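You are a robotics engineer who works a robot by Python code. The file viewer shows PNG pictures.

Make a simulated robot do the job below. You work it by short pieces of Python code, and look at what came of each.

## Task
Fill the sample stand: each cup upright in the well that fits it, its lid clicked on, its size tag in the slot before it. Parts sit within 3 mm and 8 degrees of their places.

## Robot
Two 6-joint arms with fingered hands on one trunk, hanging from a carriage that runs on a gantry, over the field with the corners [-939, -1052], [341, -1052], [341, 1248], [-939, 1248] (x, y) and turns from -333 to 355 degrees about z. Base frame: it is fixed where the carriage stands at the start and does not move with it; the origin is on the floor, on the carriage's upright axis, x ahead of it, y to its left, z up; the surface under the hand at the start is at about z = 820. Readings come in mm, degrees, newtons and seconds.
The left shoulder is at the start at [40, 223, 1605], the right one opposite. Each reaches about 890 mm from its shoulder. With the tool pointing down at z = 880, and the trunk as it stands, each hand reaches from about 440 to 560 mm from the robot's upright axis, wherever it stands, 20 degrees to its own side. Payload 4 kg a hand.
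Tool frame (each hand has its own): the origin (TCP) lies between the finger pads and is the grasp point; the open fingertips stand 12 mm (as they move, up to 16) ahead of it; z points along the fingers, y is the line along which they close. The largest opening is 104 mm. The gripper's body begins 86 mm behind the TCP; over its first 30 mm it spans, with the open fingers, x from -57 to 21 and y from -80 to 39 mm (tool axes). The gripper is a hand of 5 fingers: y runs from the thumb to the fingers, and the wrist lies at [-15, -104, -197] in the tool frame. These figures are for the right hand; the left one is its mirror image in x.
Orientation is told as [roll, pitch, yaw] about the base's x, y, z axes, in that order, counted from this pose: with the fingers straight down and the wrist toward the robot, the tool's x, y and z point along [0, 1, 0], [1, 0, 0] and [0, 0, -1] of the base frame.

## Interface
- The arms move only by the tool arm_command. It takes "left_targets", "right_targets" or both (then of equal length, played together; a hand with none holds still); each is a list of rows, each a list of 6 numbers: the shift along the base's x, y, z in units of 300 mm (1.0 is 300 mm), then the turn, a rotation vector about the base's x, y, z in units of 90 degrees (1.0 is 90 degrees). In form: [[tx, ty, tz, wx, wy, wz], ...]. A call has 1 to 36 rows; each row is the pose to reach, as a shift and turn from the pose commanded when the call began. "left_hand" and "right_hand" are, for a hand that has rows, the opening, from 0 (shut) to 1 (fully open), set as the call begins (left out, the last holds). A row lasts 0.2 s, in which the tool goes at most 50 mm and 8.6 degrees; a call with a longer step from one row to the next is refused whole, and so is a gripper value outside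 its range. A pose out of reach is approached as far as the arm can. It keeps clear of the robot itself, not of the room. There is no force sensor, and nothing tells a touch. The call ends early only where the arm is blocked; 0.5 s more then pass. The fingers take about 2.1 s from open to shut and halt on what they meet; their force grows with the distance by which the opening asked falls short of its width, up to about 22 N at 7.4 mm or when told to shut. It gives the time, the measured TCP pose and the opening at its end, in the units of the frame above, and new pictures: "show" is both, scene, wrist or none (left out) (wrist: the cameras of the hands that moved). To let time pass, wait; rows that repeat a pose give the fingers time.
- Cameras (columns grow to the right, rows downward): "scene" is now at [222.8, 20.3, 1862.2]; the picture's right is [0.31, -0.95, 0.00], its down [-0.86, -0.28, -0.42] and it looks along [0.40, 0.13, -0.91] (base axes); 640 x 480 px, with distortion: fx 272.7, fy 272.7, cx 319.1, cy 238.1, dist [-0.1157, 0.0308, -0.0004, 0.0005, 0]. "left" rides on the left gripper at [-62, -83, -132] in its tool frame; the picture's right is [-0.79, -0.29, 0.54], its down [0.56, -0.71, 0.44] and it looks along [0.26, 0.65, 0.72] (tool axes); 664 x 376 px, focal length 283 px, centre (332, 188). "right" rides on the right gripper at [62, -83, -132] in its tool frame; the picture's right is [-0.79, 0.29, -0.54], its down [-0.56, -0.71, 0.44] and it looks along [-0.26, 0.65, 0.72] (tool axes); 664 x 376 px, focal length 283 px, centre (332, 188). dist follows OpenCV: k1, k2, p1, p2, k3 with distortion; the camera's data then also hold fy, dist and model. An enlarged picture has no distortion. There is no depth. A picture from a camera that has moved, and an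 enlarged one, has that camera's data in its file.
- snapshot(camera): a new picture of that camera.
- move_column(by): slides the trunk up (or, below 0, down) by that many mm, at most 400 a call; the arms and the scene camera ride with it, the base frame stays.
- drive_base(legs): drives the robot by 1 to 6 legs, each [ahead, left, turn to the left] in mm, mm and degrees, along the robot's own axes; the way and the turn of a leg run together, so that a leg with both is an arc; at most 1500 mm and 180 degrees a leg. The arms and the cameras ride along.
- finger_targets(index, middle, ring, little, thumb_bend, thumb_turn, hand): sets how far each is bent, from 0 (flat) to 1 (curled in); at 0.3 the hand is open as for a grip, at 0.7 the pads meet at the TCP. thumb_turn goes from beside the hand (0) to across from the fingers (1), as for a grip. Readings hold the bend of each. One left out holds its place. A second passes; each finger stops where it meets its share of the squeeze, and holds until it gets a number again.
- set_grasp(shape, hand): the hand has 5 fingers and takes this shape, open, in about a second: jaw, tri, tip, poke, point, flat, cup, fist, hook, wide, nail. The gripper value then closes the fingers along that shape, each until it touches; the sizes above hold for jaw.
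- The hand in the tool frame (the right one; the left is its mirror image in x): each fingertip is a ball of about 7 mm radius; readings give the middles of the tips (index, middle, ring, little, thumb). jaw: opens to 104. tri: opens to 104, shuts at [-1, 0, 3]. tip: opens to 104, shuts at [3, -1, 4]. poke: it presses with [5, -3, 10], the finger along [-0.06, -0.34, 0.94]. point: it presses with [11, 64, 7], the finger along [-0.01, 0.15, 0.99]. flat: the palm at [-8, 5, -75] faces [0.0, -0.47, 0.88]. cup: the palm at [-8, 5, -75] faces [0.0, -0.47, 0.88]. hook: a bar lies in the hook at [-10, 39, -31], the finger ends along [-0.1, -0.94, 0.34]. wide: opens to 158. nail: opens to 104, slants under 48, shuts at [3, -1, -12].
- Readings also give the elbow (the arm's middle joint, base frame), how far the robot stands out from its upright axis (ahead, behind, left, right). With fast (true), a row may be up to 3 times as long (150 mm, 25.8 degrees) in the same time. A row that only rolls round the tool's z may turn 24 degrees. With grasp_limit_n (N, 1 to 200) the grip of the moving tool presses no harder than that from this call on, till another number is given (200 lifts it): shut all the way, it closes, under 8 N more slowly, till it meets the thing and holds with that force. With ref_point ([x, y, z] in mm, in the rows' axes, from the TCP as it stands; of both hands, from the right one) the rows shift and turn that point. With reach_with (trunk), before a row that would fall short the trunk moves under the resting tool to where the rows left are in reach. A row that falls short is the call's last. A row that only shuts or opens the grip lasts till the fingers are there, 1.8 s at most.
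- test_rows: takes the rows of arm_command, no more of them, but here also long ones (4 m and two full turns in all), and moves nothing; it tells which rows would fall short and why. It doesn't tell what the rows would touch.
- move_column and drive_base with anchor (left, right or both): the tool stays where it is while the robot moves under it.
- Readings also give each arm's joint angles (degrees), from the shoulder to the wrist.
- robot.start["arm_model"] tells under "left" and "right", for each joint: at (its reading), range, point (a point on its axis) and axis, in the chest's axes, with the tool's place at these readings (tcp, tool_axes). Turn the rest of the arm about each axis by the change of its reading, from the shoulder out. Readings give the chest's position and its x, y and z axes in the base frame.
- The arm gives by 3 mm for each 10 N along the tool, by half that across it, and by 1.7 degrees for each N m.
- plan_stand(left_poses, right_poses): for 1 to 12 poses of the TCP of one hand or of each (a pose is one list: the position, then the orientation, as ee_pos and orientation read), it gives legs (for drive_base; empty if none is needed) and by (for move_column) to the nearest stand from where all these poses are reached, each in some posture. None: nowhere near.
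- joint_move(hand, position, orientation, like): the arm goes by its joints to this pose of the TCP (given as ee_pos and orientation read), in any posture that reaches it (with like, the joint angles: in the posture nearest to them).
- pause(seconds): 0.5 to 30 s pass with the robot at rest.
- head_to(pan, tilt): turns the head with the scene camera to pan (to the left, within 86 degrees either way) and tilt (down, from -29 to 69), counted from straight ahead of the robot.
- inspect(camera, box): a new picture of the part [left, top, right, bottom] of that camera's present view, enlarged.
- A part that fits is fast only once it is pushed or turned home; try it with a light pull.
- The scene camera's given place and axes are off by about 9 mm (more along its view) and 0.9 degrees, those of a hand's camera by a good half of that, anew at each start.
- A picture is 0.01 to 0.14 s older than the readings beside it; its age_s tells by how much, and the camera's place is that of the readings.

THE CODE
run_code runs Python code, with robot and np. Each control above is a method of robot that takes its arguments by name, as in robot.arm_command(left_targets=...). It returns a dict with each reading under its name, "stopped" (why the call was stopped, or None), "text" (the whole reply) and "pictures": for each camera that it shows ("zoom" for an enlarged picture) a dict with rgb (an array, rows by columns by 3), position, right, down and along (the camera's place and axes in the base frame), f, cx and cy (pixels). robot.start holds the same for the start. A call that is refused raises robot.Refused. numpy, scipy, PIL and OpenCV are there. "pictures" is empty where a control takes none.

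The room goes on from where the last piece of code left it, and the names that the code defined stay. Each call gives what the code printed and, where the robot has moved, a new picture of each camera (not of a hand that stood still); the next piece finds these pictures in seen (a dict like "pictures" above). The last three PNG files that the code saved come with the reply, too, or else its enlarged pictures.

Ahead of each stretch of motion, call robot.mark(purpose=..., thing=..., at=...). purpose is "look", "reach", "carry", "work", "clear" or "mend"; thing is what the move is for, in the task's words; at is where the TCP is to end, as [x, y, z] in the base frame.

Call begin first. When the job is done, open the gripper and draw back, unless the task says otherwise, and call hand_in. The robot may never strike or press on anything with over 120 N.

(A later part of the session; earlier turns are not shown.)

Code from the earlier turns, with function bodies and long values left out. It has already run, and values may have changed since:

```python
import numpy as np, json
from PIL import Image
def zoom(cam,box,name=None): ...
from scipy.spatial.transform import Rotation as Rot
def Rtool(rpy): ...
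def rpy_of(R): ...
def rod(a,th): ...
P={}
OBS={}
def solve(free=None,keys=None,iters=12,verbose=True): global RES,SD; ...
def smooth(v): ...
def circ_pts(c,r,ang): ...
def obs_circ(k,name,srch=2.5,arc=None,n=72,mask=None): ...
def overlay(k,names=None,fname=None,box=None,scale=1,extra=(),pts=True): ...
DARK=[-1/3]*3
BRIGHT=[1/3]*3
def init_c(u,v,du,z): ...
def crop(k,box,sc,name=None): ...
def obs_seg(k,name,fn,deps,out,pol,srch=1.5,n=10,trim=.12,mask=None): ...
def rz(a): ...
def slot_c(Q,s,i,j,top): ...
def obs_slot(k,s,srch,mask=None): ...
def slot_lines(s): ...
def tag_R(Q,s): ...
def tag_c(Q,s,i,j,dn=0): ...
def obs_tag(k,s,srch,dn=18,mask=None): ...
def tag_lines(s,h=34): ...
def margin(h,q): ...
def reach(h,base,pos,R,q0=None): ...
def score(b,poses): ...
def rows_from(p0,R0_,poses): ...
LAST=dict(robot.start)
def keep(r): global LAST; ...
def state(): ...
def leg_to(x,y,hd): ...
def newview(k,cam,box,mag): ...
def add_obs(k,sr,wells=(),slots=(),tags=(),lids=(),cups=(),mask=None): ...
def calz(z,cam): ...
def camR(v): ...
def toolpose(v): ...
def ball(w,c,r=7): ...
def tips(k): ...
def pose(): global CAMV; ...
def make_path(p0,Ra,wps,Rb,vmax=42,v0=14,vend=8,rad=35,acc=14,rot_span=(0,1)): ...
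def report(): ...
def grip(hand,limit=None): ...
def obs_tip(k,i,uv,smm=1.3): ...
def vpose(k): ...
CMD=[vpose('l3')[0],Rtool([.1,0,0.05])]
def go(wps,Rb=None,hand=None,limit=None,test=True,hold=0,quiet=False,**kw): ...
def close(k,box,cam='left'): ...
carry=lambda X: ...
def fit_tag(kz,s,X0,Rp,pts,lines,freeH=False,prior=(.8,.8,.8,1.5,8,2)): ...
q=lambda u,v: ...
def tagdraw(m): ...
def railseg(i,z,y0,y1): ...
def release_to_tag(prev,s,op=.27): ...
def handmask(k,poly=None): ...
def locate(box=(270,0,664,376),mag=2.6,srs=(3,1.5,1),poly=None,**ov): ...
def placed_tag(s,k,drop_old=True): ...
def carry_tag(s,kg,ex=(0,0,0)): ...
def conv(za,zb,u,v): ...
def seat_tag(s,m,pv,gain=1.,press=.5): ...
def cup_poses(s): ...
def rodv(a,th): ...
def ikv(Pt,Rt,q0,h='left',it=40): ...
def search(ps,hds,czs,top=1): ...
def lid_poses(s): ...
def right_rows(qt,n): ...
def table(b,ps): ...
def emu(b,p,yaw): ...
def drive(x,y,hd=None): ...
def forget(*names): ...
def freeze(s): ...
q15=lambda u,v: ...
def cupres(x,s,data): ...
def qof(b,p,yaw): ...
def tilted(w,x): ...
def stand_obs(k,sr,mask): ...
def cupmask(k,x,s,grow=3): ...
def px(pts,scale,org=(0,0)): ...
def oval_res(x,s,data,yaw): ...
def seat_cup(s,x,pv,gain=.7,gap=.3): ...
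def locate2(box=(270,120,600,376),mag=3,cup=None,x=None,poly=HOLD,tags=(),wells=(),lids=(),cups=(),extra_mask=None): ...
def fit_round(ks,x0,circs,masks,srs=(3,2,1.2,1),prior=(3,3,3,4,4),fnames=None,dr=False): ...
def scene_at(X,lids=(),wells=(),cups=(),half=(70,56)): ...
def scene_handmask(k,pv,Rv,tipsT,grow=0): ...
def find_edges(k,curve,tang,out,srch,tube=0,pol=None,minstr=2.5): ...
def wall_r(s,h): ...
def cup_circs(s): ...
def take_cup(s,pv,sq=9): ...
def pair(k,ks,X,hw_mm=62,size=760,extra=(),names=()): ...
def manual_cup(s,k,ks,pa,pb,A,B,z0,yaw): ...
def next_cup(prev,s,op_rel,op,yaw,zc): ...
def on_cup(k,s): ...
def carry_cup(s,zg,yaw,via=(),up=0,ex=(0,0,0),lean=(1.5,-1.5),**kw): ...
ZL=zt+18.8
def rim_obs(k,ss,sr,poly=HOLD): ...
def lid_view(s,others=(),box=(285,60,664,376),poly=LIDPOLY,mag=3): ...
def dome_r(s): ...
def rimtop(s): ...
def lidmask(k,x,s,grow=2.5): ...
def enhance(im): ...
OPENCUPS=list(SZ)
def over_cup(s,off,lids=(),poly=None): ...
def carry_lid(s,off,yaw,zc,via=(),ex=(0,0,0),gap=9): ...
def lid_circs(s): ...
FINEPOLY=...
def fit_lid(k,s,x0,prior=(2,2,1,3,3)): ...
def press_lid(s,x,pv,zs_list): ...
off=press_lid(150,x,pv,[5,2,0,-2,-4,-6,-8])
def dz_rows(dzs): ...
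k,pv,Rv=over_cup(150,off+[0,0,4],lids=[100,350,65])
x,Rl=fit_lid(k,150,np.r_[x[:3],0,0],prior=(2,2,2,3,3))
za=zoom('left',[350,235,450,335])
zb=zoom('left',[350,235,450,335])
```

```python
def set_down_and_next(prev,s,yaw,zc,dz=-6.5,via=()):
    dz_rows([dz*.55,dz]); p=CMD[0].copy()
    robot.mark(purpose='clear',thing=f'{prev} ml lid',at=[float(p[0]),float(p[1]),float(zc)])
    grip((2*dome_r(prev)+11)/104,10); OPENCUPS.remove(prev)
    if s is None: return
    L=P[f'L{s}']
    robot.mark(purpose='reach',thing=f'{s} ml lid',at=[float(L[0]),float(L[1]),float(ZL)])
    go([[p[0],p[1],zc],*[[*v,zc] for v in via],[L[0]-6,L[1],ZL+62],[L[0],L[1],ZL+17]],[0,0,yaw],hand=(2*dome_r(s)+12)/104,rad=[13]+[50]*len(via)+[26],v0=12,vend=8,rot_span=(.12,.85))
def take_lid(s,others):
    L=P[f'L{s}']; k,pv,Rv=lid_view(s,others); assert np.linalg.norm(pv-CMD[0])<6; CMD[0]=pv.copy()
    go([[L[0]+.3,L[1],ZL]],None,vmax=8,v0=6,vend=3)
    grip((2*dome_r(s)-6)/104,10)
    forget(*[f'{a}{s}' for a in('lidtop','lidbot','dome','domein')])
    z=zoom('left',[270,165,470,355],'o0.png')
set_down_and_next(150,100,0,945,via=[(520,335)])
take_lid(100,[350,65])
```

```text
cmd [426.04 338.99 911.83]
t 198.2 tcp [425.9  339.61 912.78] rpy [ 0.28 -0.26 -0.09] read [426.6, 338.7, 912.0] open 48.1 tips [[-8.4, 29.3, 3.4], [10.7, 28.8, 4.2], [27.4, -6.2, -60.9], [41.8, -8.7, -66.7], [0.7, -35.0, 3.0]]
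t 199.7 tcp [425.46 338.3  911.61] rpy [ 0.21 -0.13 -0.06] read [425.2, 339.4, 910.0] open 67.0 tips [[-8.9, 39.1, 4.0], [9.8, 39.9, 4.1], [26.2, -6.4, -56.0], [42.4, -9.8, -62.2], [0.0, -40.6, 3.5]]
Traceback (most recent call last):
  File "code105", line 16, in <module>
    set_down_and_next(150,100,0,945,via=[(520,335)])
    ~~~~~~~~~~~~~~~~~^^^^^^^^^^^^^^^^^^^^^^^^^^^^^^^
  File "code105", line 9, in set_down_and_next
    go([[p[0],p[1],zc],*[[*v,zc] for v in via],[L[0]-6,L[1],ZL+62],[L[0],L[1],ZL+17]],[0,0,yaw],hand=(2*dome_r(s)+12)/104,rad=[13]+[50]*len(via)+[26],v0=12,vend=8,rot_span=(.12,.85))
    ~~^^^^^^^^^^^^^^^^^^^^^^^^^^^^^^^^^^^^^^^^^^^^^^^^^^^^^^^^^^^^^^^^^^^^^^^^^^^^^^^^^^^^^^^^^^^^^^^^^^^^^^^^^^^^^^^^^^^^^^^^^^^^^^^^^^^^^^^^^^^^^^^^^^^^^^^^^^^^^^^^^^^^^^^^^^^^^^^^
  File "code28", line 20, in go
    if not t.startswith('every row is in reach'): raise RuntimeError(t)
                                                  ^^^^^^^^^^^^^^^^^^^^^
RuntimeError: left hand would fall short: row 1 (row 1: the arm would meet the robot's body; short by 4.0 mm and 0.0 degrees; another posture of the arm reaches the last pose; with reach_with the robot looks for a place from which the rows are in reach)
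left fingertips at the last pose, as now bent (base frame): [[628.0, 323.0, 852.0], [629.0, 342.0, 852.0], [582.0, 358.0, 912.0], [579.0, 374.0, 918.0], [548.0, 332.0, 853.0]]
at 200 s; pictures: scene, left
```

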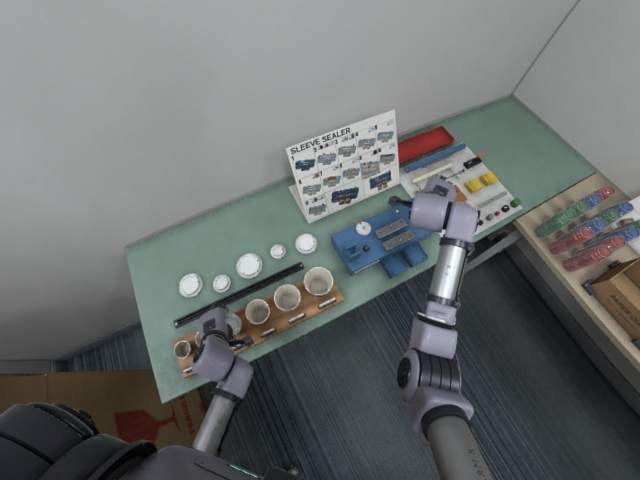

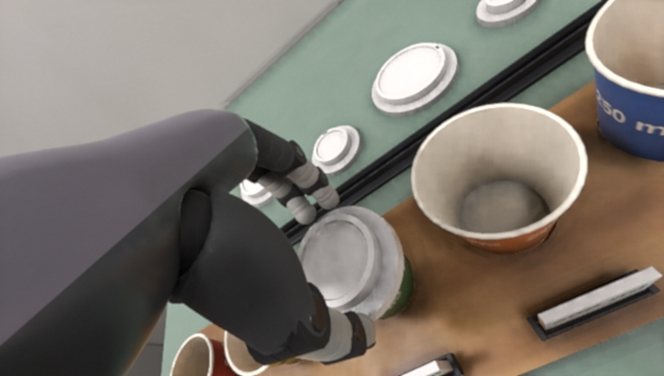

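```python
state(); p=CMD[0].copy(); L=P['L100']
head=[(p+[0.5,0.5,9],Rtool([0,0,-7])),(p+[3,2,21],Rtool([0,0,-14]))]
rest=make_path(*head[-1],[[p[0]+30,p[1]+4,948],[L[0]-10,L[1],ZL+72],[L[0],L[1],ZL+17]],Rtool([0,0,-10]),rad=[14,26],v0=18,vend=8)
path=head+rest; rows=rows_from(p,CMD[1],path); t=robot.test_rows(left_targets=rows)['text']; print(t[:150]); assert t.startswith('every')
keep(robot.arm_command(left_targets=rows,left_hand=float((2*dome_r(100)+14)/104))); CMD[:]=path[-1]; report()
take_lid(100,[350])
```

```text
t 199.7 L [425.2, 339.4, 910.0] [0.4, -0.2, 0.0] open 67.0 base [51.1, 293.4, -45.5] chest z 1481.1 q [-38.6, -8.7, 0.0, 111.4, -40.2, -48.4, 59.0]
every row is in reach
left fingertips at the last pose, as now bent (base frame): [[626.0, 316.0, 852.0], [631.0, 335.0, 852.0], [587.0, 359.0, 912.0]
t 202.2 tcp [589.08 331.36 854.8 ] rpy [-0.07  0.15 -9.89] read [588.4, 332.5, 855.2] open 58.2 tips [[-8.8, 35.8, 4.1], [9.8, 36.3, 3.9], [26.2, -6.4, -56.0], [42.4, -9.8, -62.2], [-0.7, -37.8, 3.1]]
iters 4 rms 0.78 n 169 worst [(('l38', 'dome100'), 1.3), (('l38', 'dome350'), 0.8), (('l38', 'lidtop350'), 0.7), (('l38', 'lidtop100'), 0.2), (('l38', 'domein350'), 0.2)]
l38 vis [589.49 331.88 855.14] [-0.05  0.17 -9.95] vis-cmd [-0.61  0.03 -1.88] sd [0.2  0.21 0.11]
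3 rows; cmd [590.41 331.85 840.02] [  0.   0. -10.]
t 203.0 tcp [591.09 331.81 841.03] rpy [  0.02   0.2  -10.  ] read [591.5, 331.7, 840.7] open 58.2 tips [[-8.8, 35.8, 4.1], [9.8, 36.3, 3.9], [26.2, -6.4, -56.0], [42.4, -9.8, -62.2], [-0.7, -37.8, 3.1]]
t 204.5 tcp [591.88 331.93 842.59] rpy [ -0.09   0.22 -10.09] read [591.7, 331.6, 841.2] open 39.8 tips [[-7.9, 27.0, 3.7], [9.9, 27.0, 4.2], [26.2, -6.7, -60.9], [41.7, -10.2, -65.1], [0.2, -28.8, 3.2]]
at 205 s; pictures: scene, left, o0.png
```

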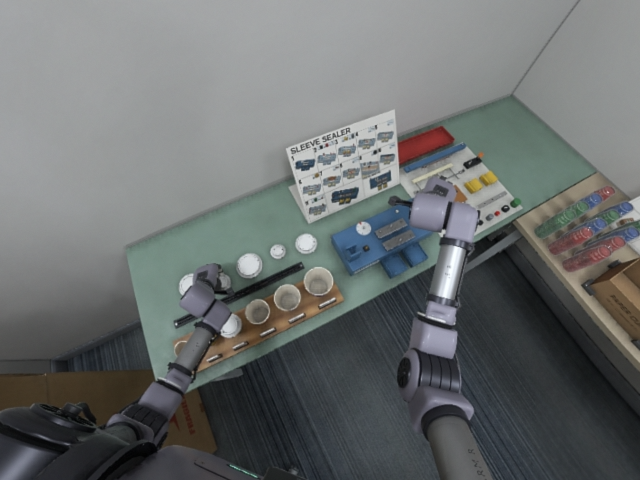

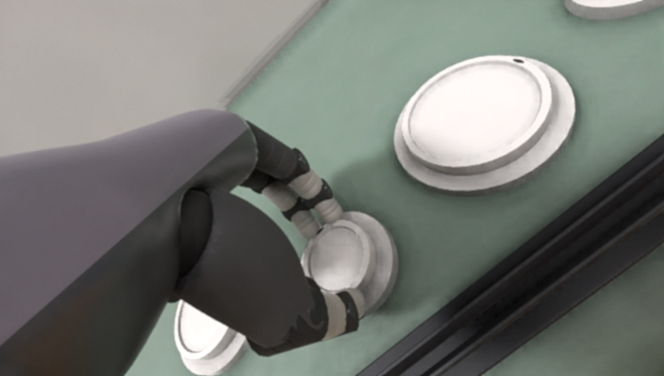

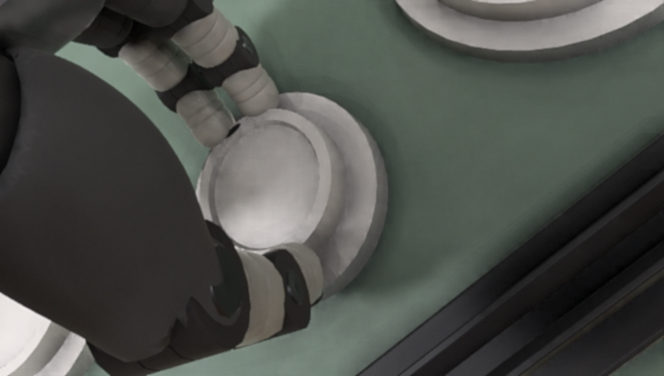

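```python
def bring_lid(s,yaw,zc,via=(),lids=(),off=(-.8,.4,-19),ex=(0,0,0)):
    off=np.array(off,float); carry_lid(s,off,yaw,zc,via=via,ex=ex)
    k,pv,Rv=over_cup(s,off,lids=lids); x,Rl=fit_lid(k,s,np.r_[pv+off,0,0],prior=(2,2,1.5,3,3))
    print('lid - rim',x[:2]-P[f'C{s}'],'gap',x[2]-rimtop(s),'off',x[:3]-pv); return k,pv,x
k,pv,x=bring_lid(100,0,930,via=[(515,415)],lids=[250,350],off=(-.8,.4,-19.8))
```

```text
9 rows; cmd [427.36 425.53 917.12] [ 0.  0. -0.]
t 206.8 tcp [426.75 424.96 918.78] rpy [ 0.07 -0.14  0.07] read [426.2, 425.5, 918.0] open 38.1 tips [[-7.9, 27.0, 3.7], [9.9, 27.0, 4.2], [26.9, -5.6, -60.8], [42.2, -9.0, -67.8], [0.0, -28.4, 3.0]]
iters 4 rms 0.69 n 109 worst [(('l39', 'lidtop250'), 1.5), (('l39', 'stB'), 0.5), (('l39', 'dome250'), 0.3), (('l39', 'rim200'), 0.2), (('l39', 'lidtop350'), 0.1)]
l39 vis [427.44 425.31 918.78] [ 0.1  -0.14  0.18] vis-cmd [ 0.08 -0.22  1.65] sd [0.26 0.19 0.11]
round fit [427.39 425.63 897.78   0.02  -2.43  -0.  ] sd [0.17 0.11 0.23 0.22 0.26 0.01] n [16, 24, 76, 56, 21] median res 0.35
lid - rim [ 0.83 -0.3 ] gap 9.458082567889619 off [ -0.05   0.32 -20.99]
at 207 s; pictures: scene, left, fit.png
```

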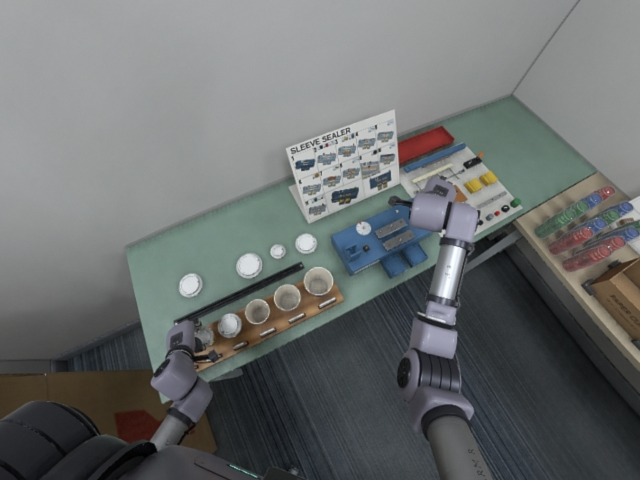

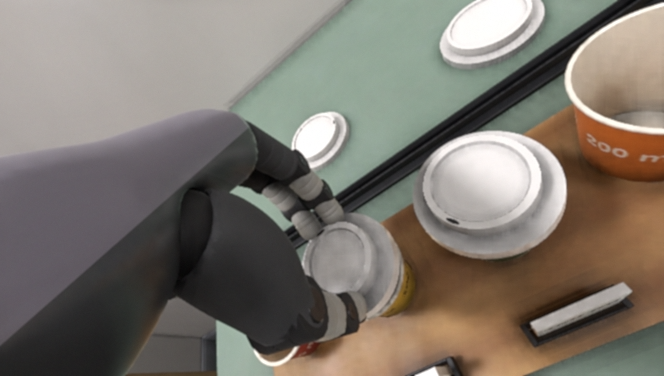

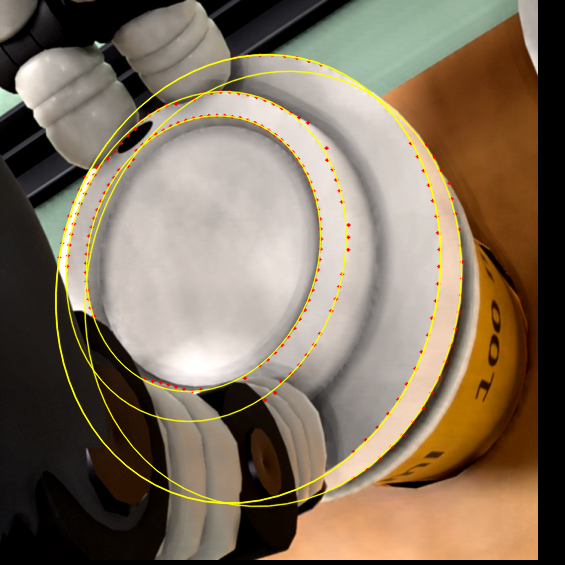

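```python
def click(s,x,pv,lids,depth=-12):
    robot.mark(purpose='work',thing=f'{s} ml lid',at=[float(a) for a in np.r_[P[f'C{s}'],rimtop(s)-6-(x[2]-pv[2])]])
    off=press_lid(s,x,pv,[5,2,0,-2,-4.3,-7,(depth-7)/2,depth])
    k,pv,Rv=over_cup(s,off+[0,0,-6-depth],lids=lids)
    x,Rl=fit_lid(k,s,np.r_[P[f'C{s}'],rimtop(s)-5.8,0,0],prior=(2,2,2,3,3)); print('lid - rim',x[:2]-P[f'C{s}'],'lid bottom - rim top',x[2]-rimtop(s),'off',x[:3]-pv)
    return k,pv,x
e0=(pv-CMD[0])[2]
k,pv,x=click(100,x,pv,[250,350],-12.5); defl=(pv-CMD[0])[2]-e0; print('arm gives',defl)
```

```text
cmd [427.24 425.84 895.15] [-0.02  1.95 -0.  ]
t 208.8 tcp [429.49 425.81 899.64] rpy [-0.34  1.84 -0.  ] read [429.7, 425.6, 899.9] open 39.5 tips [[-8.6, 26.1, 4.4], [9.9, 27.0, 4.2], [27.0, -7.2, -56.6], [41.3, -10.7, -63.2], [0.0, -30.0, 3.4]]
iters 4 rms 0.72 n 83 worst [(('l40', 'lidtop250'), 1.3), (('l40', 'dome250'), 0.7), (('l40', 'lidtop350'), 0.2), (('l40', 'rim200'), 0.2), (('l40', 'stB'), 0.2)]
l40 vis [429.65 425.05 900.23] [-0.29  1.82  0.03] vis-cmd [ 2.4  -0.79  5.07] sd [0.29 0.21 0.12]
round fit [427.21 424.97 882.57   0.15   3.8   -0.  ] sd [0.16 0.1  0.24 0.22 0.25 0.01] n [19, 22, 74, 58, 20] median res 0.39
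lid - rim [ 0.65 -0.96] lid bottom - rim top -5.751777709105113 off [ -2.43  -0.08 -17.65]
arm gives 3.421956077601635
at 209 s; pictures: scene, left, fit.png
```

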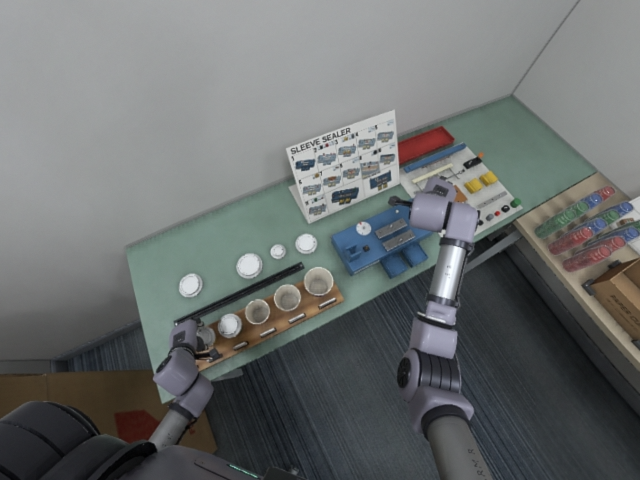

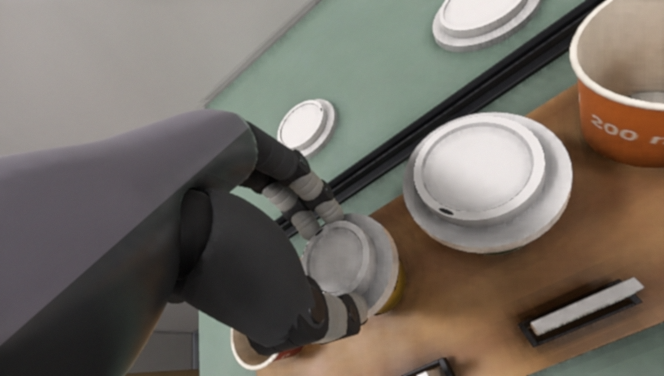

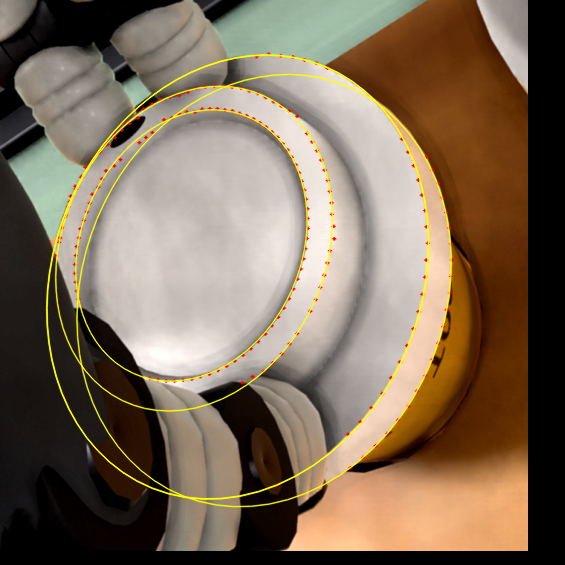

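```python
p0,Ra=CMD; c=p0+[0,0,-14]
path=[]
for f in(.5,1):
    D=Rot.from_rotvec([0,-3.6*f,0],degrees=True).as_matrix(); path.append((c+D@(p0-c)+np.array([-.4,.4,-.8])*f,D@Ra))
keep(robot.arm_command(left_targets=rows_from(p0,Ra,path))); CMD[:]=path[-1]; report()
def check_lid(s,lids):
    k,pv,Rv=over_cup(s,np.r_[P[f'C{s}'],rimtop(s)-5.8]-CMD[0],lids=lids)
    x,Rl=fit_lid(k,s,np.r_[P[f'C{s}'],rimtop(s)-5.8,0,0],prior=(2,2,2,3,3)); print('lid - rim',x[:2]-P[f'C{s}'],'lid bottom - rim top',x[2]-rimtop(s),'off',x[:3]-pv)
    return k,pv,x
k,pv,x=check_lid(100,[250,350])
```

```text
t 209.5 tcp [427.52 425.71 898.87] rpy [ 0.05 -1.5  -0.07] read [427.1, 427.2, 898.4] open 39.1 tips [[-8.6, 26.1, 4.4], [9.9, 27.0, 4.2], [27.0, -7.2, -56.6], [41.3, -10.7, -63.2], [0.0, -30.0, 3.4]]
iters 4 rms 0.64 n 89 worst [(('l41', 'lidtop250'), 1.2), (('l41', 'dome250'), 0.4), (('l41', 'stF'), 0.3), (('l41', 'stB'), 0.3), (('l41', 'lidtop350'), 0.3)]
l41 vis [427.96 425.39 899.06] [ 0.18 -1.57 -0.09] vis-cmd [ 2.   -0.84  4.74] sd [0.29 0.19 0.12]
round fit [426.34 425.44 881.56  -0.01   0.71  -0.  ] sd [0.18 0.1  0.23 0.21 0.25 0.01] n [19, 23, 72, 59, 20] median res 0.35
lid - rim [-0.22 -0.49] lid bottom - rim top -6.762119737012995 off [ -1.62   0.04 -17.5 ]
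at 210 s; pictures: scene, left, fit.png
```

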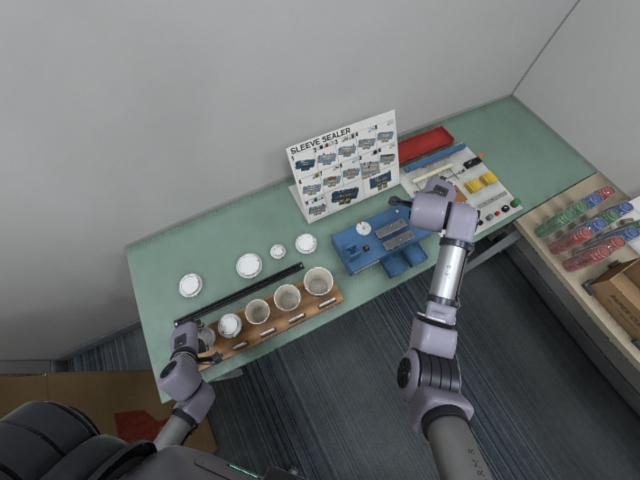

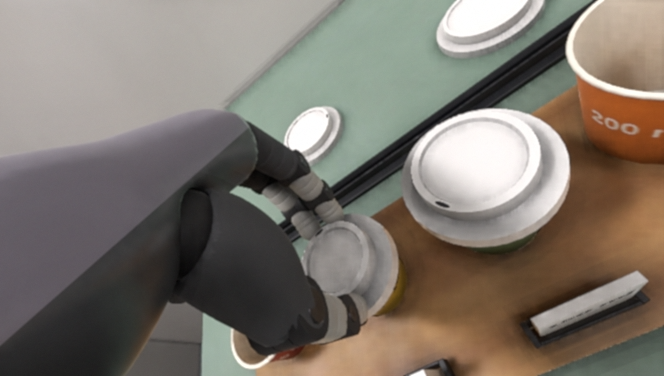

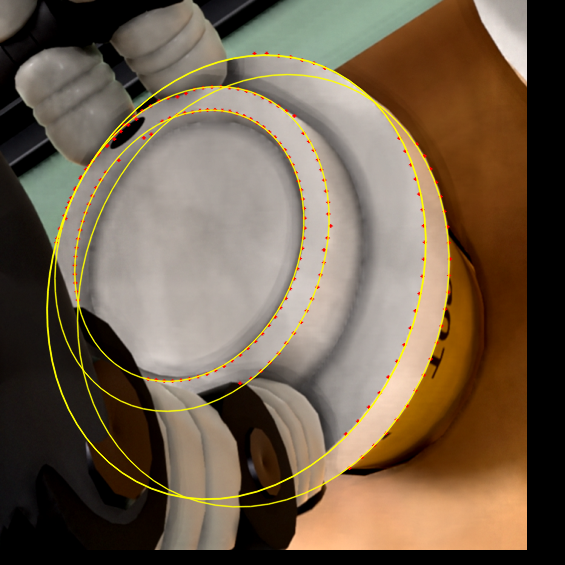

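```python
def pull(up=10.5):
    za=zoom('left',[345,235,450,340]); dz_rows([up*.37,up*.72,up]); zb=zoom('left',[345,235,450,340])
    Image.fromarray(np.hstack([enhance(za['rgb'][:,130:534]),enhance(zb['rgb'][:,130:534])])).save('o1.png')
pull(10.5)
```

```text
cmd [425.96 426.24 904.82]
t 210.4 tcp [426.98 426.81 906.36] rpy [ 0.08 -1.48 -0.19] read [428.3, 426.3, 904.2] open 38.6 tips [[-8.5, 27.8, 3.6], [9.9, 27.0, 4.2], [27.0, -7.2, -56.6], [42.2, -10.2, -62.3], [-0.2, -30.0, 4.0]]
at 210 s; pictures: scene, left, o1.png
```

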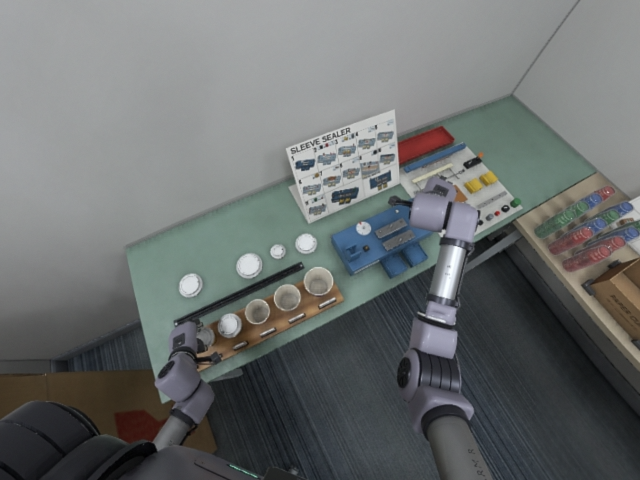

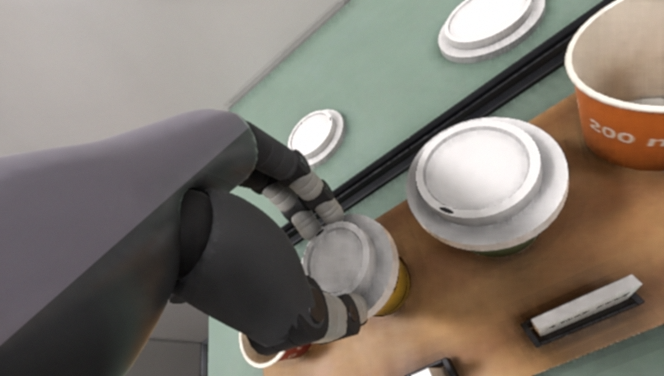

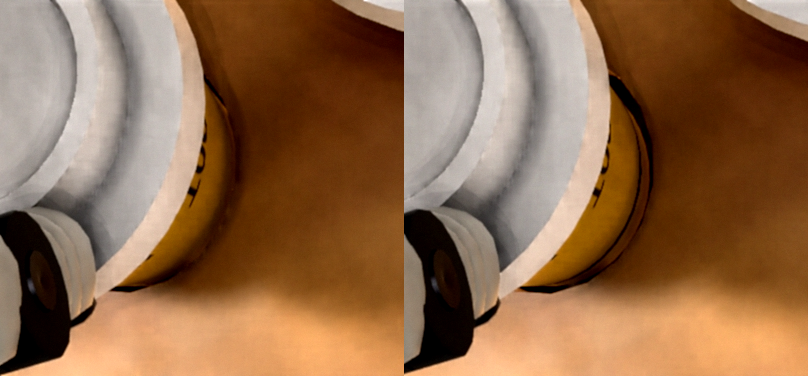

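```python
for b in[(51,293,-45.4),(10,270,-45.4),(-20,235,-45.4)]:
    print(b,'lid65',[qof(b,(612,107,z_),-25) for z_ in(840,905)],'cup65',[qof(b,(426,503,z_),0) for z_ in(890,925)])
for b in[(-30,140,-45.4),(-50,160,-45.4),(-50,190,-45.4)]:
    print(b,'l250',qof(b,(634,436,840),5),'c250',qof(b,(424,146,955),-10),'l350',qof(b,(608,220,840),-10),'c350',qof(b,(424,38,965),-25),'l200',qof(b,(594,2,840),-25),'c200',qof(b,(425,246,950),0))
```

```text
(51, 293, -45.4) lid65 [(array([ 11,  -4,  59, -26, -37,  36]), 19), (array([  8,  -5,  77, -21, -51,  28]), 18)] cup65 [(array([-57,  19, 106, -40, -36,  94]), 9), (array([-62,  22, 113, -37, -40,  94]), 4)]
(10, 270, -45.4) lid65 [(array([ 14,   1,  56, -19, -36,  33]), 24), (array([ 10,   1,  74, -15, -50,  27]), 24)] cup65 [(array([-57,  28, 103, -36, -35, 100]), 9), (array([-62,  34, 110, -34, -40, 103]), 4)]
(-20, 235, -45.4) lid65 [(array([ 14,   6,  56, -12, -35,  28]), 23), (array([ 10,   7,  74,  -8, -49,  25]), 30)] cup65 [(array([-59,  37,  98, -36, -31, 111]), 7), (array([-66,  45, 105, -36, -36, 118]), 0)]
(-30, 140, -45.4) l250 (array([-20,  39,  59,   6, -21,  65]), 9) c250 (array([-27,   0, 116, -24, -60,  42]), 23) l350 (array([ -8,  23,  72,  -4, -35,  47]), 23) c350 (array([-15, -12, 111, -23, -61,  18]), 11) l200 (array([ 14,   4,  56, -14, -35,  30]), 23) c200 (array([-40,  16, 118, -22, -59,  66]), 26)
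(-50, 160, -45.4) l250 (array([-14,  38,  57,   9, -23,  59]), 11) c250 (array([-22,   0, 113, -23, -62,  41]), 23) l350 (array([ -3,  22,  67,  -3, -36,  44]), 24) c350 (array([-10, -11, 107, -23, -62,  19]), 12) l200 (array([ 20,   4,  47, -15, -32,  30]), 20) c200 (array([-34,  15, 117, -20, -61,  63]), 27)
(-50, 190, -45.4) l250 (array([-12,  36,  59,   5, -26,  61]), 14) c250 (array([-18,  -5, 111, -27, -62,  39]), 18) l350 (array([  1,  19,  65,  -7, -37,  45]), 25) c350 (array([ -6, -14, 103, -26, -61,  20]), 9) l200 (array([ 25,   2,  39, -20, -30,  35]), 14) c200 (array([-30,   9, 115, -23, -63,  58]), 29)
at 210 s; pictures: none, as the robot has not moved
```

```python
set_down_and_next(100,65,-20,945,dz=-6.8,via=[(520,380)])
ks=scene_at([440,400,860],lids=[250,350],half=(100,72))
def seated(s,k,mask=None,show_=True):
    x,R=fit_round([k],[*P[f'C{s}'],rimtop(s)-6.2,0,0],lid_circs(s)[:4],[mask],prior=(1.5,1.5,1,2,2),srs=(1.8,1.2,.8))
    print('  seated',s,'lid - well',x[:2]-P[f'W{s}'],'bottom - rim top',round(x[2]-rimtop(s),2),'tilt',x[3:5]); return x
for sr in(2,1):
    obs_circ(ks,'rim65',sr,n=60); obs_circ(ks,'rim200',sr,n=60); solve(free=['v_'+ks],keys=[q_ for q_ in OBS if q_[0]==ks],verbose=False)
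for s_ in(150,100): seated(s_,ks)
take_lid(65,[200])
def carry_lid(s,off,yaw,zc,via=(),ex=(0,0,0),gap=9):
    C=P[f'C{s}']; p=CMD[0].copy(); hv=np.r_[C,rimtop(s)+gap]-off-ex
    robot.mark(purpose='carry',thing=f'{s} ml lid',at=[float(hv[0]),float(hv[1]),float(hv[2]-gap-6)])
    Rb=Rtool([0,0,yaw])@rod(np.array([1.,0,0]),0); Rb=rod(Rb[:,0],np.radians(-1.3))@Rb
    go([[p[0],p[1],p[2]+45],*[[*v,zc] for v in via],[hv[0],hv[1],zc],hv],Rb,rad=[28]+[60]*len(via)+[12],v0=7,vmax=38,rot_span=(.12,.85))
k,pv,x=bring_lid(65,0,922,via=[(530,470)],lids=[250,350],off=(-.8,.4,-19.3))
```

```text
cmd [425.96 426.24 898.02]
t 211.3 tcp [426.78 426.77 899.39] rpy [ 0.06 -1.38 -0.11] read [426.6, 426.6, 899.5] open 38.6 tips [[-8.5, 27.8, 3.6], [9.9, 27.0, 4.2], [27.0, -7.2, -56.6], [42.2, -10.2, -62.3], [-0.2, -30.0, 4.0]]
t 212.8 tcp [427.08 426.4  898.91] rpy [ 0.06 -1.39 -0.09] read [427.5, 427.2, 899.0] open 59.3 tips [[-9.6, 35.6, 3.8], [9.9, 36.4, 4.0], [26.8, -7.3, -55.3], [42.2, -10.2, -62.3], [0.3, -36.4, 3.3]]
14 rows; cmd [612.06 106.96 857.02] [  0.   0. -20.]
t 216.2 tcp [612.2  106.81 859.26] rpy [ -0.12   0.15 -19.89] read [612.7, 106.9, 858.6] open 48.3 tips [[-8.2, 32.5, 3.4], [11.1, 32.8, 3.7], [26.8, -7.3, -55.3], [42.2, -10.2, -62.3], [-0.5, -32.8, 2.9]]
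round fit [425.92 340.   892.94   0.     0.29   0.  ] sd [0.43 0.4  1.5  0.38 0.45 0.01] n [38, 10, 70, 72] median res 0.19
  seated 150 lid - well [0.26 0.55] bottom - rim top -7.02 tilt [0.   0.29]
round fit [426.45 424.64 882.61   0.07  -0.02   0.  ] sd [0.29 0.37 1.03 0.32 0.35 0.01] n [38, 30, 90, 89] median res 0.22
  seated 100 lid - well [ 0.2  -0.79] bottom - rim top -5.71 tilt [ 0.07 -0.02]
iters 4 rms 0.65 n 164 worst [(('l42', 'dome200'), 1.3), (('l42', 'dome65'), 0.4), (('l42', 'lidtop200'), 0.3), (('l42', 'domein200'), 0.2), (('l42', 'domein65'), 0.1)]
l42 vis [612.27 106.54 858.86] [ -0.14   0.14 -19.86] vis-cmd [ 0.21 -0.41  1.84] sd [0.21 0.22 0.12]
3 rows; cmd [612.36 106.96 840.02] [  0.   0. -20.]
t 217.0 tcp [612.26 107.32 838.91] rpy [ -0.21   0.19 -19.91] read [611.9, 108.1, 840.0] open 48.3 tips [[-8.2, 32.5, 3.4], [11.1, 32.8, 3.7], [26.8, -7.3, -55.3], [42.2, -10.2, -62.3], [-0.5, -32.8, 2.9]]
t 218.3 tcp [612.15 107.35 839.19] rpy [ -0.25   0.17 -19.89] read [611.8, 108.1, 840.3] open 32.3 tips [[-6.2, 22.3, 3.3], [9.8, 22.5, 3.5], [25.4, -6.6, -59.8], [41.8, -9.5, -65.0], [0.0, -24.9, 2.0]]
16 rows; cmd [427.01 503.09 909.25] [ 0.  -1.3  0. ]
t 222.0 tcp [428.43 502.46 909.85] rpy [-0.19 -1.39  0.07] read [427.8, 503.6, 908.4] open 31.1 tips [[-6.2, 22.3, 3.3], [10.4, 22.2, 3.5], [27.7, -5.7, -62.6], [41.8, -9.0, -68.0], [0.0, -24.9, 2.0]]
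iters 4 rms 0.74 n 105 worst [(('l43', 'lidtop250'), 1.2), (('l43', 'lidbot250'), 0.5), (('l43', 'dome250'), 0.5), (('l43', 'stB'), 0.4), (('l43', 'domein250'), 0.2)]
l43 vis [428.31 502.68 909.59] [-0.19 -1.41  0.07] vis-cmd [ 1.31 -0.4   0.34] sd [0.38 0.31 0.22]
round fit [428.08 503.35 891.2    1.46  -0.5   -0.  ] sd [0.17 0.12 0.2  0.27 0.29 0.01] n [11, 23, 86, 53, 21] median res 0.34
lid - rim [ 1.88 -0.14] gap 10.251782792171525 off [ -0.23   0.67 -18.39]
at 222 s; pictures: scene, left, o0.png, fit.png
```

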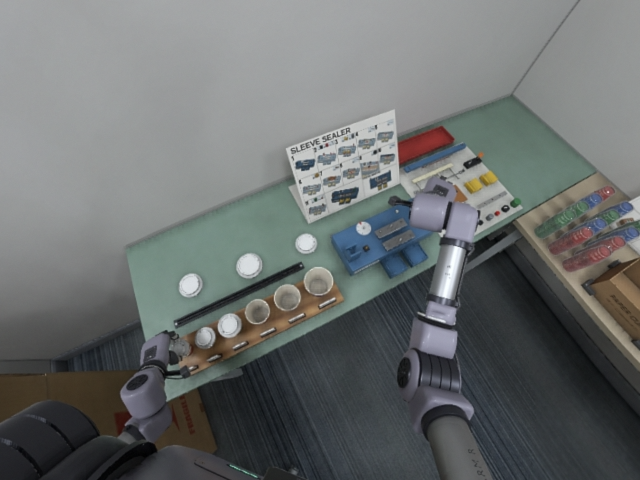

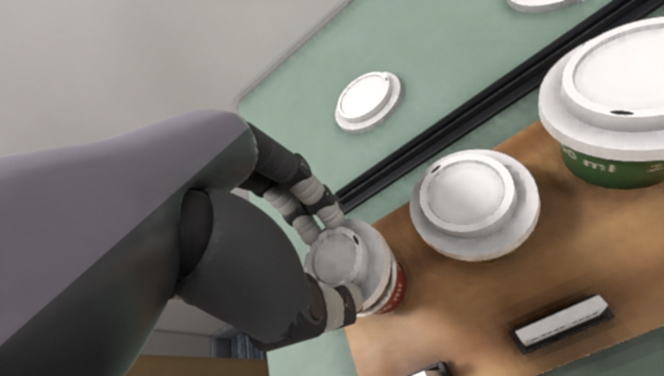

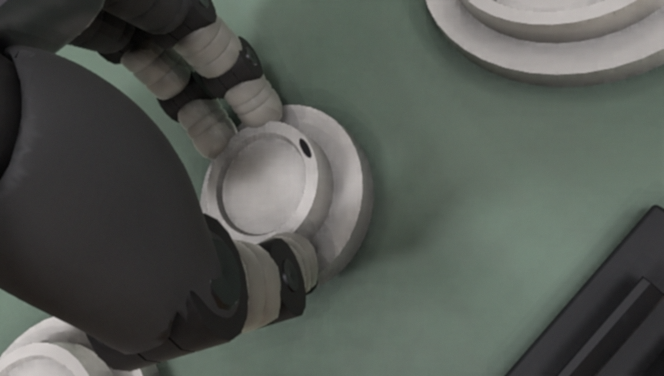

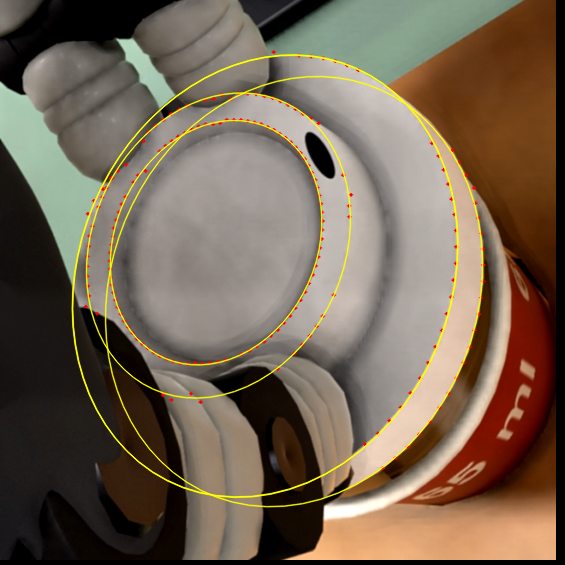

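```python
e0=(pv-CMD[0])[2]; xx=x.copy(); xx[4]=0.2
k,pv,x=click(65,xx,pv,[250],-11.8); defl=(pv-CMD[0])[2]-e0; print('arm gives',defl)
if x[2]-rimtop(65)<-5.2 and np.hypot(*x[3:5])<2.2: pull(defl+6.5)
```

```text
cmd [425.08 503.6  887.21] [-1.17 -1.46  0.03]
t 224.1 tcp [427.86 503.37 891.82] rpy [-1.42 -1.56 -0.14] read [427.3, 504.1, 891.5] open 32.2 tips [[-7.2, 20.8, 4.2], [9.4, 20.7, 3.6], [26.3, -6.4, -56.4], [41.2, -10.2, -63.0], [0.4, -26.5, 3.5]]
iters 4 rms 0.7 n 101 worst [(('l44', 'lidtop250'), 1.0), (('l44', 'dome250'), 0.6), (('l44', 'lidbot250'), 0.5), (('l44', 'stB'), 0.3), (('l44', 'domein250'), 0.1)]
l44 vis [428.38 503.42 891.79] [-1.43 -1.58 -0.13] vis-cmd [ 3.31 -0.18  4.59] sd [0.4 0.3 0.4]
round fit [425.86 503.53 874.48  -0.45   1.24  -0.  ] sd [0.16 0.1  0.21 0.24 0.25 0.01] n [19, 22, 88, 71, 20] median res 0.39
lid - rim [-0.34  0.05] lid bottom - rim top -6.472461783733479 off [ -2.52   0.12 -17.32]
arm gives 4.248666203932089
cmd [425.08 503.6  897.96]
t 225.2 tcp [426.44 503.69 898.39] rpy [-1.33 -1.48 -0.01] read [425.6, 505.0, 899.3] open 30.8 tips [[-7.2, 22.5, 4.2], [10.0, 21.7, 4.0], [25.9, -6.4, -60.1], [41.8, -8.8, -65.9], [0.2, -25.9, 2.9]]
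at 225 s; pictures: scene, left, fit.png, o1.png
```

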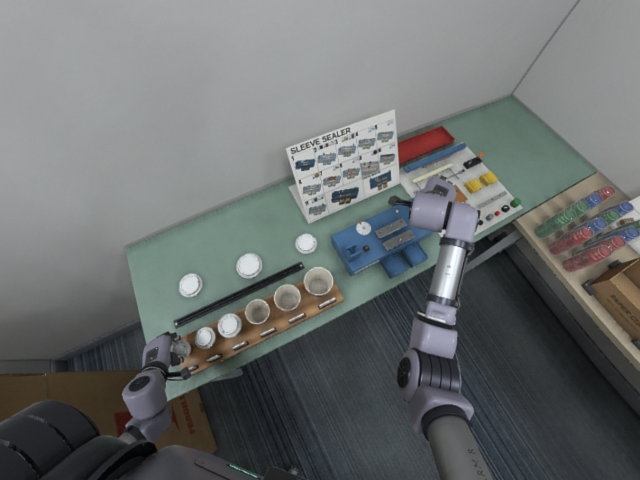

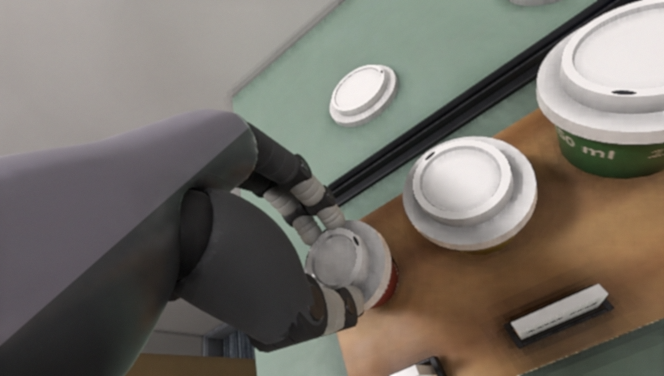

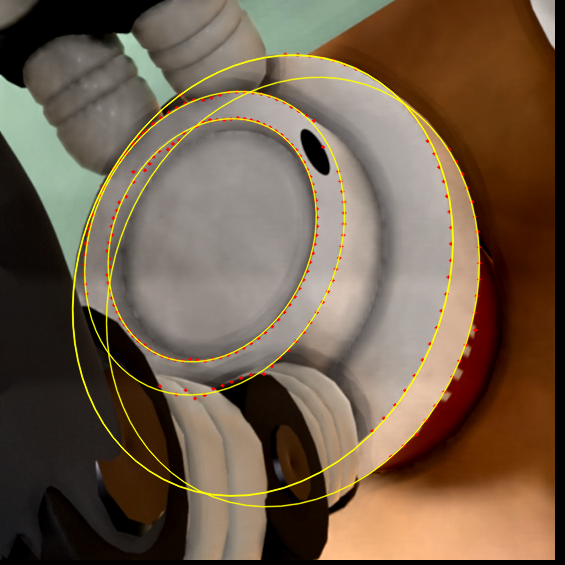

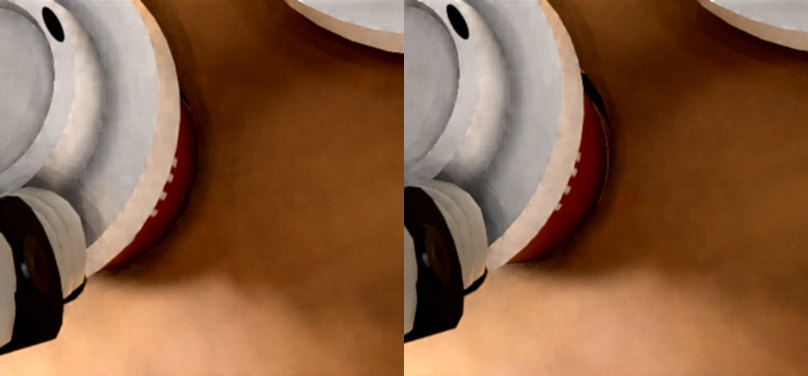

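```python
def set_down_and_next(prev,s,yaw,zc,dz=-6.5,via=()):
    dz_rows([dz*.55,dz]); p=CMD[0].copy()
    robot.mark(purpose='clear',thing=f'{prev} ml lid',at=[float(p[0]),float(p[1]),float(zc)])
    grip((2*dome_r(prev)+12)/104,10); OPENCUPS.remove(prev)
    if s is None: return
    L=P[f'L{s}']
    robot.mark(purpose='reach',thing=f'{s} ml lid',at=[float(L[0]),float(L[1]),float(ZL)])
    go([[p[0],p[1],zc],*[[*v,zc] for v in via],[L[0]-6,L[1],ZL+66],[L[0],L[1],ZL+26]],[0,0,yaw],hand=(2*dome_r(s)+12)/104,rad=[13]+[50]*len(via)+[26],v0=12,vend=8,rot_span=(.12,.85))
BIGPOLY=[(-50,150),(195,102),(252,106),(305,140),(340,175),(340,203),(312,218),(298,235),(312,280),(340,308),(385,315),(390,376),(390,450),(-50,450)]
def take_lid(s,others):
    L=P[f'L{s}']; k,pv,Rv=lid_view(s,others,poly=BIGPOLY); assert np.linalg.norm(pv-CMD[0])<6; CMD[0]=pv.copy()
    T=np.array(LAST['left_fingertips']); assert T[:2,1].min()-T[4,1]-14>2*dome_r(s)+5,'not open enough'
    go([[L[0]+.3,L[1],ZL]],None,vmax=10,v0=8,vend=3)
    grip((2*dome_r(s)-6)/104,10)
    forget(*[f'{a}{s}' for a in('lidtop','lidbot','dome','domein')])
    z=zoom('left',[270,165,490,376],'o0.png')
set_down_and_next(65,250,0,928,dz=-6.6,via=[(530,480)])
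take_lid(250,[350])
```

```text
cmd [425.08 503.6  891.36]
t 226.1 tcp [426.31 503.06 892.76] rpy [-1.48 -1.43  0.  ] read [426.4, 503.2, 891.2] open 29.4 tips [[-7.2, 22.5, 4.2], [10.0, 21.7, 4.0], [26.0, -7.0, -56.9], [42.6, -9.8, -63.0], [1.3, -26.2, 4.2]]
t 227.8 tcp [425.64 504.06 890.03] rpy [-1.22 -1.37 -0.07] read [424.1, 502.9, 890.2] open 50.9 tips [[-7.5, 31.7, 4.1], [10.0, 32.4, 3.2], [26.4, -6.9, -56.1], [41.4, -10.8, -62.4], [0.4, -32.4, 2.9]]
10 rows; cmd [633.69 435.86 866.02] [-0.  0.  0.]
t 230.4 tcp [635.04 436.56 864.23] rpy [-0.32  0.08 -0.13] read [635.3, 436.6, 864.6] open 77.2 tips [[-10.2, 45.8, 3.8], [9.7, 46.6, 4.3], [26.4, -6.9, -56.1], [41.4, -10.8, -62.4], [-0.1, -47.9, 3.4]]
iters 5 rms 0.99 n 64 worst [(('l45', 'dome250'), 1.7), (('l45', 'lidtop250'), 0.4), (('l45', 'lidtop350'), 0.3), (('l45', 'domein250'), 0.3)]
l45 vis [635.68 435.67 864.62] [-0.3   0.03 -0.09] vis-cmd [ 1.99 -0.19 -1.4 ] sd [0.23 0.26 0.19]
3 rows; cmd [633.99 435.86 840.02] [-0.  0.  0.]
t 231.4 tcp [632.91 436.02 839.49] rpy [-0.29 -0.   -0.  ] read [632.0, 436.8, 839.9] open 77.2 tips [[-10.2, 45.8, 3.8], [9.7, 46.6, 4.3], [26.4, -6.9, -56.1], [41.4, -10.8, -62.4], [-0.1, -47.9, 3.4]]
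t 232.7 tcp [632.94 436.12 839.69] rpy [-0.26  0.02  0.02] read [632.0, 436.9, 840.2] open 62.4 tips [[-9.0, 38.9, 4.3], [9.2, 39.6, 4.1], [25.9, -6.5, -61.1], [42.2, -10.4, -65.8], [-0.5, -38.0, 3.9]]
at 233 s; pictures: scene, left, o0.png
```

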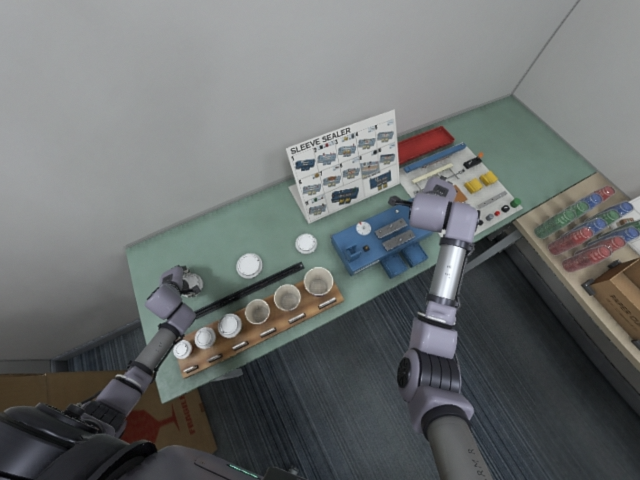

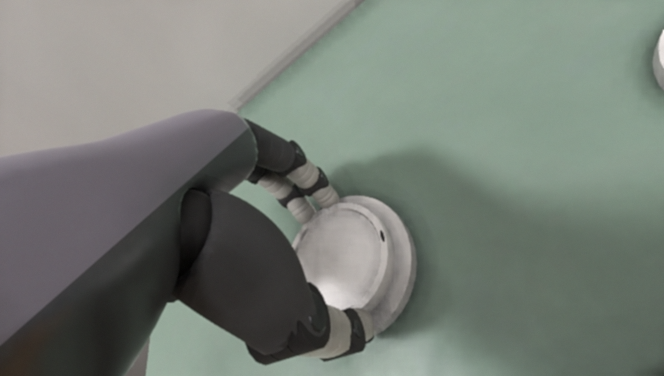

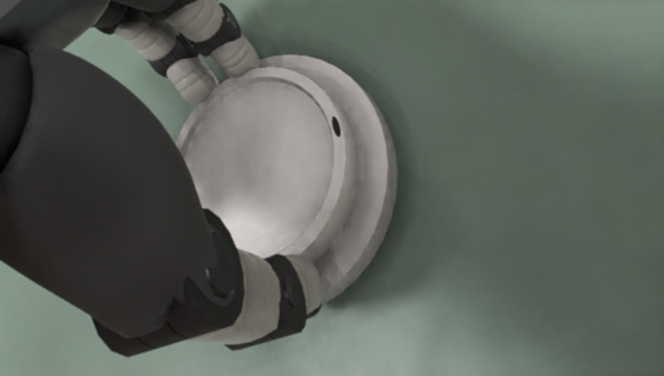

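```python
s=250; C=P['C250']; off=np.array([-.8,.4,-18.8]); p=CMD[0].copy()
robot.mark(purpose='carry',thing='250 ml lid',at=[float(C[0]),float(C[1]),float(rimtop(250)+12.5)])
Rb=Rtool([0,0,-8]); Rb=rod(Rb[:,0],np.radians(-1.0))@Rb
go([[p[0],p[1],895],[600,385,953]],Rb,rad=[30],v0=7,vend=14,rot_span=(.25,1))
drive(-50,132)
hv=np.r_[C,rimtop(250)+9]-off
go([[hv[0],hv[1],953],hv],Rb,rad=[11],v0=14,vend=6)
WIDEPOLY=[(-50,150),(195,102),(252,106),(305,140),(340,180),(340,206),(316,218),(300,228),(296,250),(308,280),(330,304),(350,305),(366,308),(378,322),(378,340),(355,376),(355,450),(-50,450)]
FINEPOLY=WIDEPOLY
k,pv,Rv=over_cup(250,off,lids=[200,350],poly=WIDEPOLY); x,Rl=fit_lid(k,250,np.r_[pv+off,0,0],prior=(2,2,1.5,3,3))
print('lid - rim',x[:2]-C,'gap',x[2]-rimtop(s),'off',x[:3]-pv)
```

```text
6 rows; cmd [600. 385. 953.] [ 0. -1. -8.]
t 234.4 tcp [598.44 383.79 954.65] rpy [-0.21 -0.93 -7.89] read [598.0, 384.8, 954.6] open 61.6 tips [[-9.0, 38.9, 4.3], [9.2, 39.6, 4.1], [26.3, -6.4, -58.7], [42.1, -9.2, -65.2], [-0.4, -38.6, 2.8]]
t 236.2 L [493.8, 220.7, 953.4] [-0.2, -0.9, -7.9] open 61.6 base [-51.5, 123.7, -45.6] chest z 1480.7 q [-31.2, 29.9, 0.0, 110.9, -7.9, -54.9, 62.5]
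6 rows; cmd [424.78 145.75 939.31] [ 0. -1. -8.]
t 238.3 tcp [423.94 145.47 940.96] rpy [-0.32 -0.89 -7.94] read [423.0, 143.9, 940.3] open 61.6 tips [[-9.0, 38.9, 4.3], [9.2, 39.6, 4.1], [26.3, -6.4, -58.7], [42.1, -9.2, -65.2], [-0.4, -38.6, 2.8]]
iters 4 rms 0.61 n 160 worst [(('l46', 'lidbot200'), 1.1), (('l46', 'lidtop200'), 1.0), (('l46', 'stF'), 0.7), (('l46', 'dome200'), 0.4), (('l46', 'rim350'), 0.3)]
l46 vis [424.02 144.45 940.07] [-0.26 -0.87 -7.91] vis-cmd [-0.75 -1.29  0.76] sd [0.15 0.14 0.13]
round fit [424.52 144.53 920.97  -1.3   -0.13  -0.  ] sd [0.2  0.07 0.26 0.21 0.22 0.01] n [11, 22, 52, 35, 19] median res 0.3
lid - rim [ 0.54 -1.62] gap 9.45864863192196 off [  0.5    0.07 -19.1 ]
at 238 s; pictures: scene, right, left, fit.png
```

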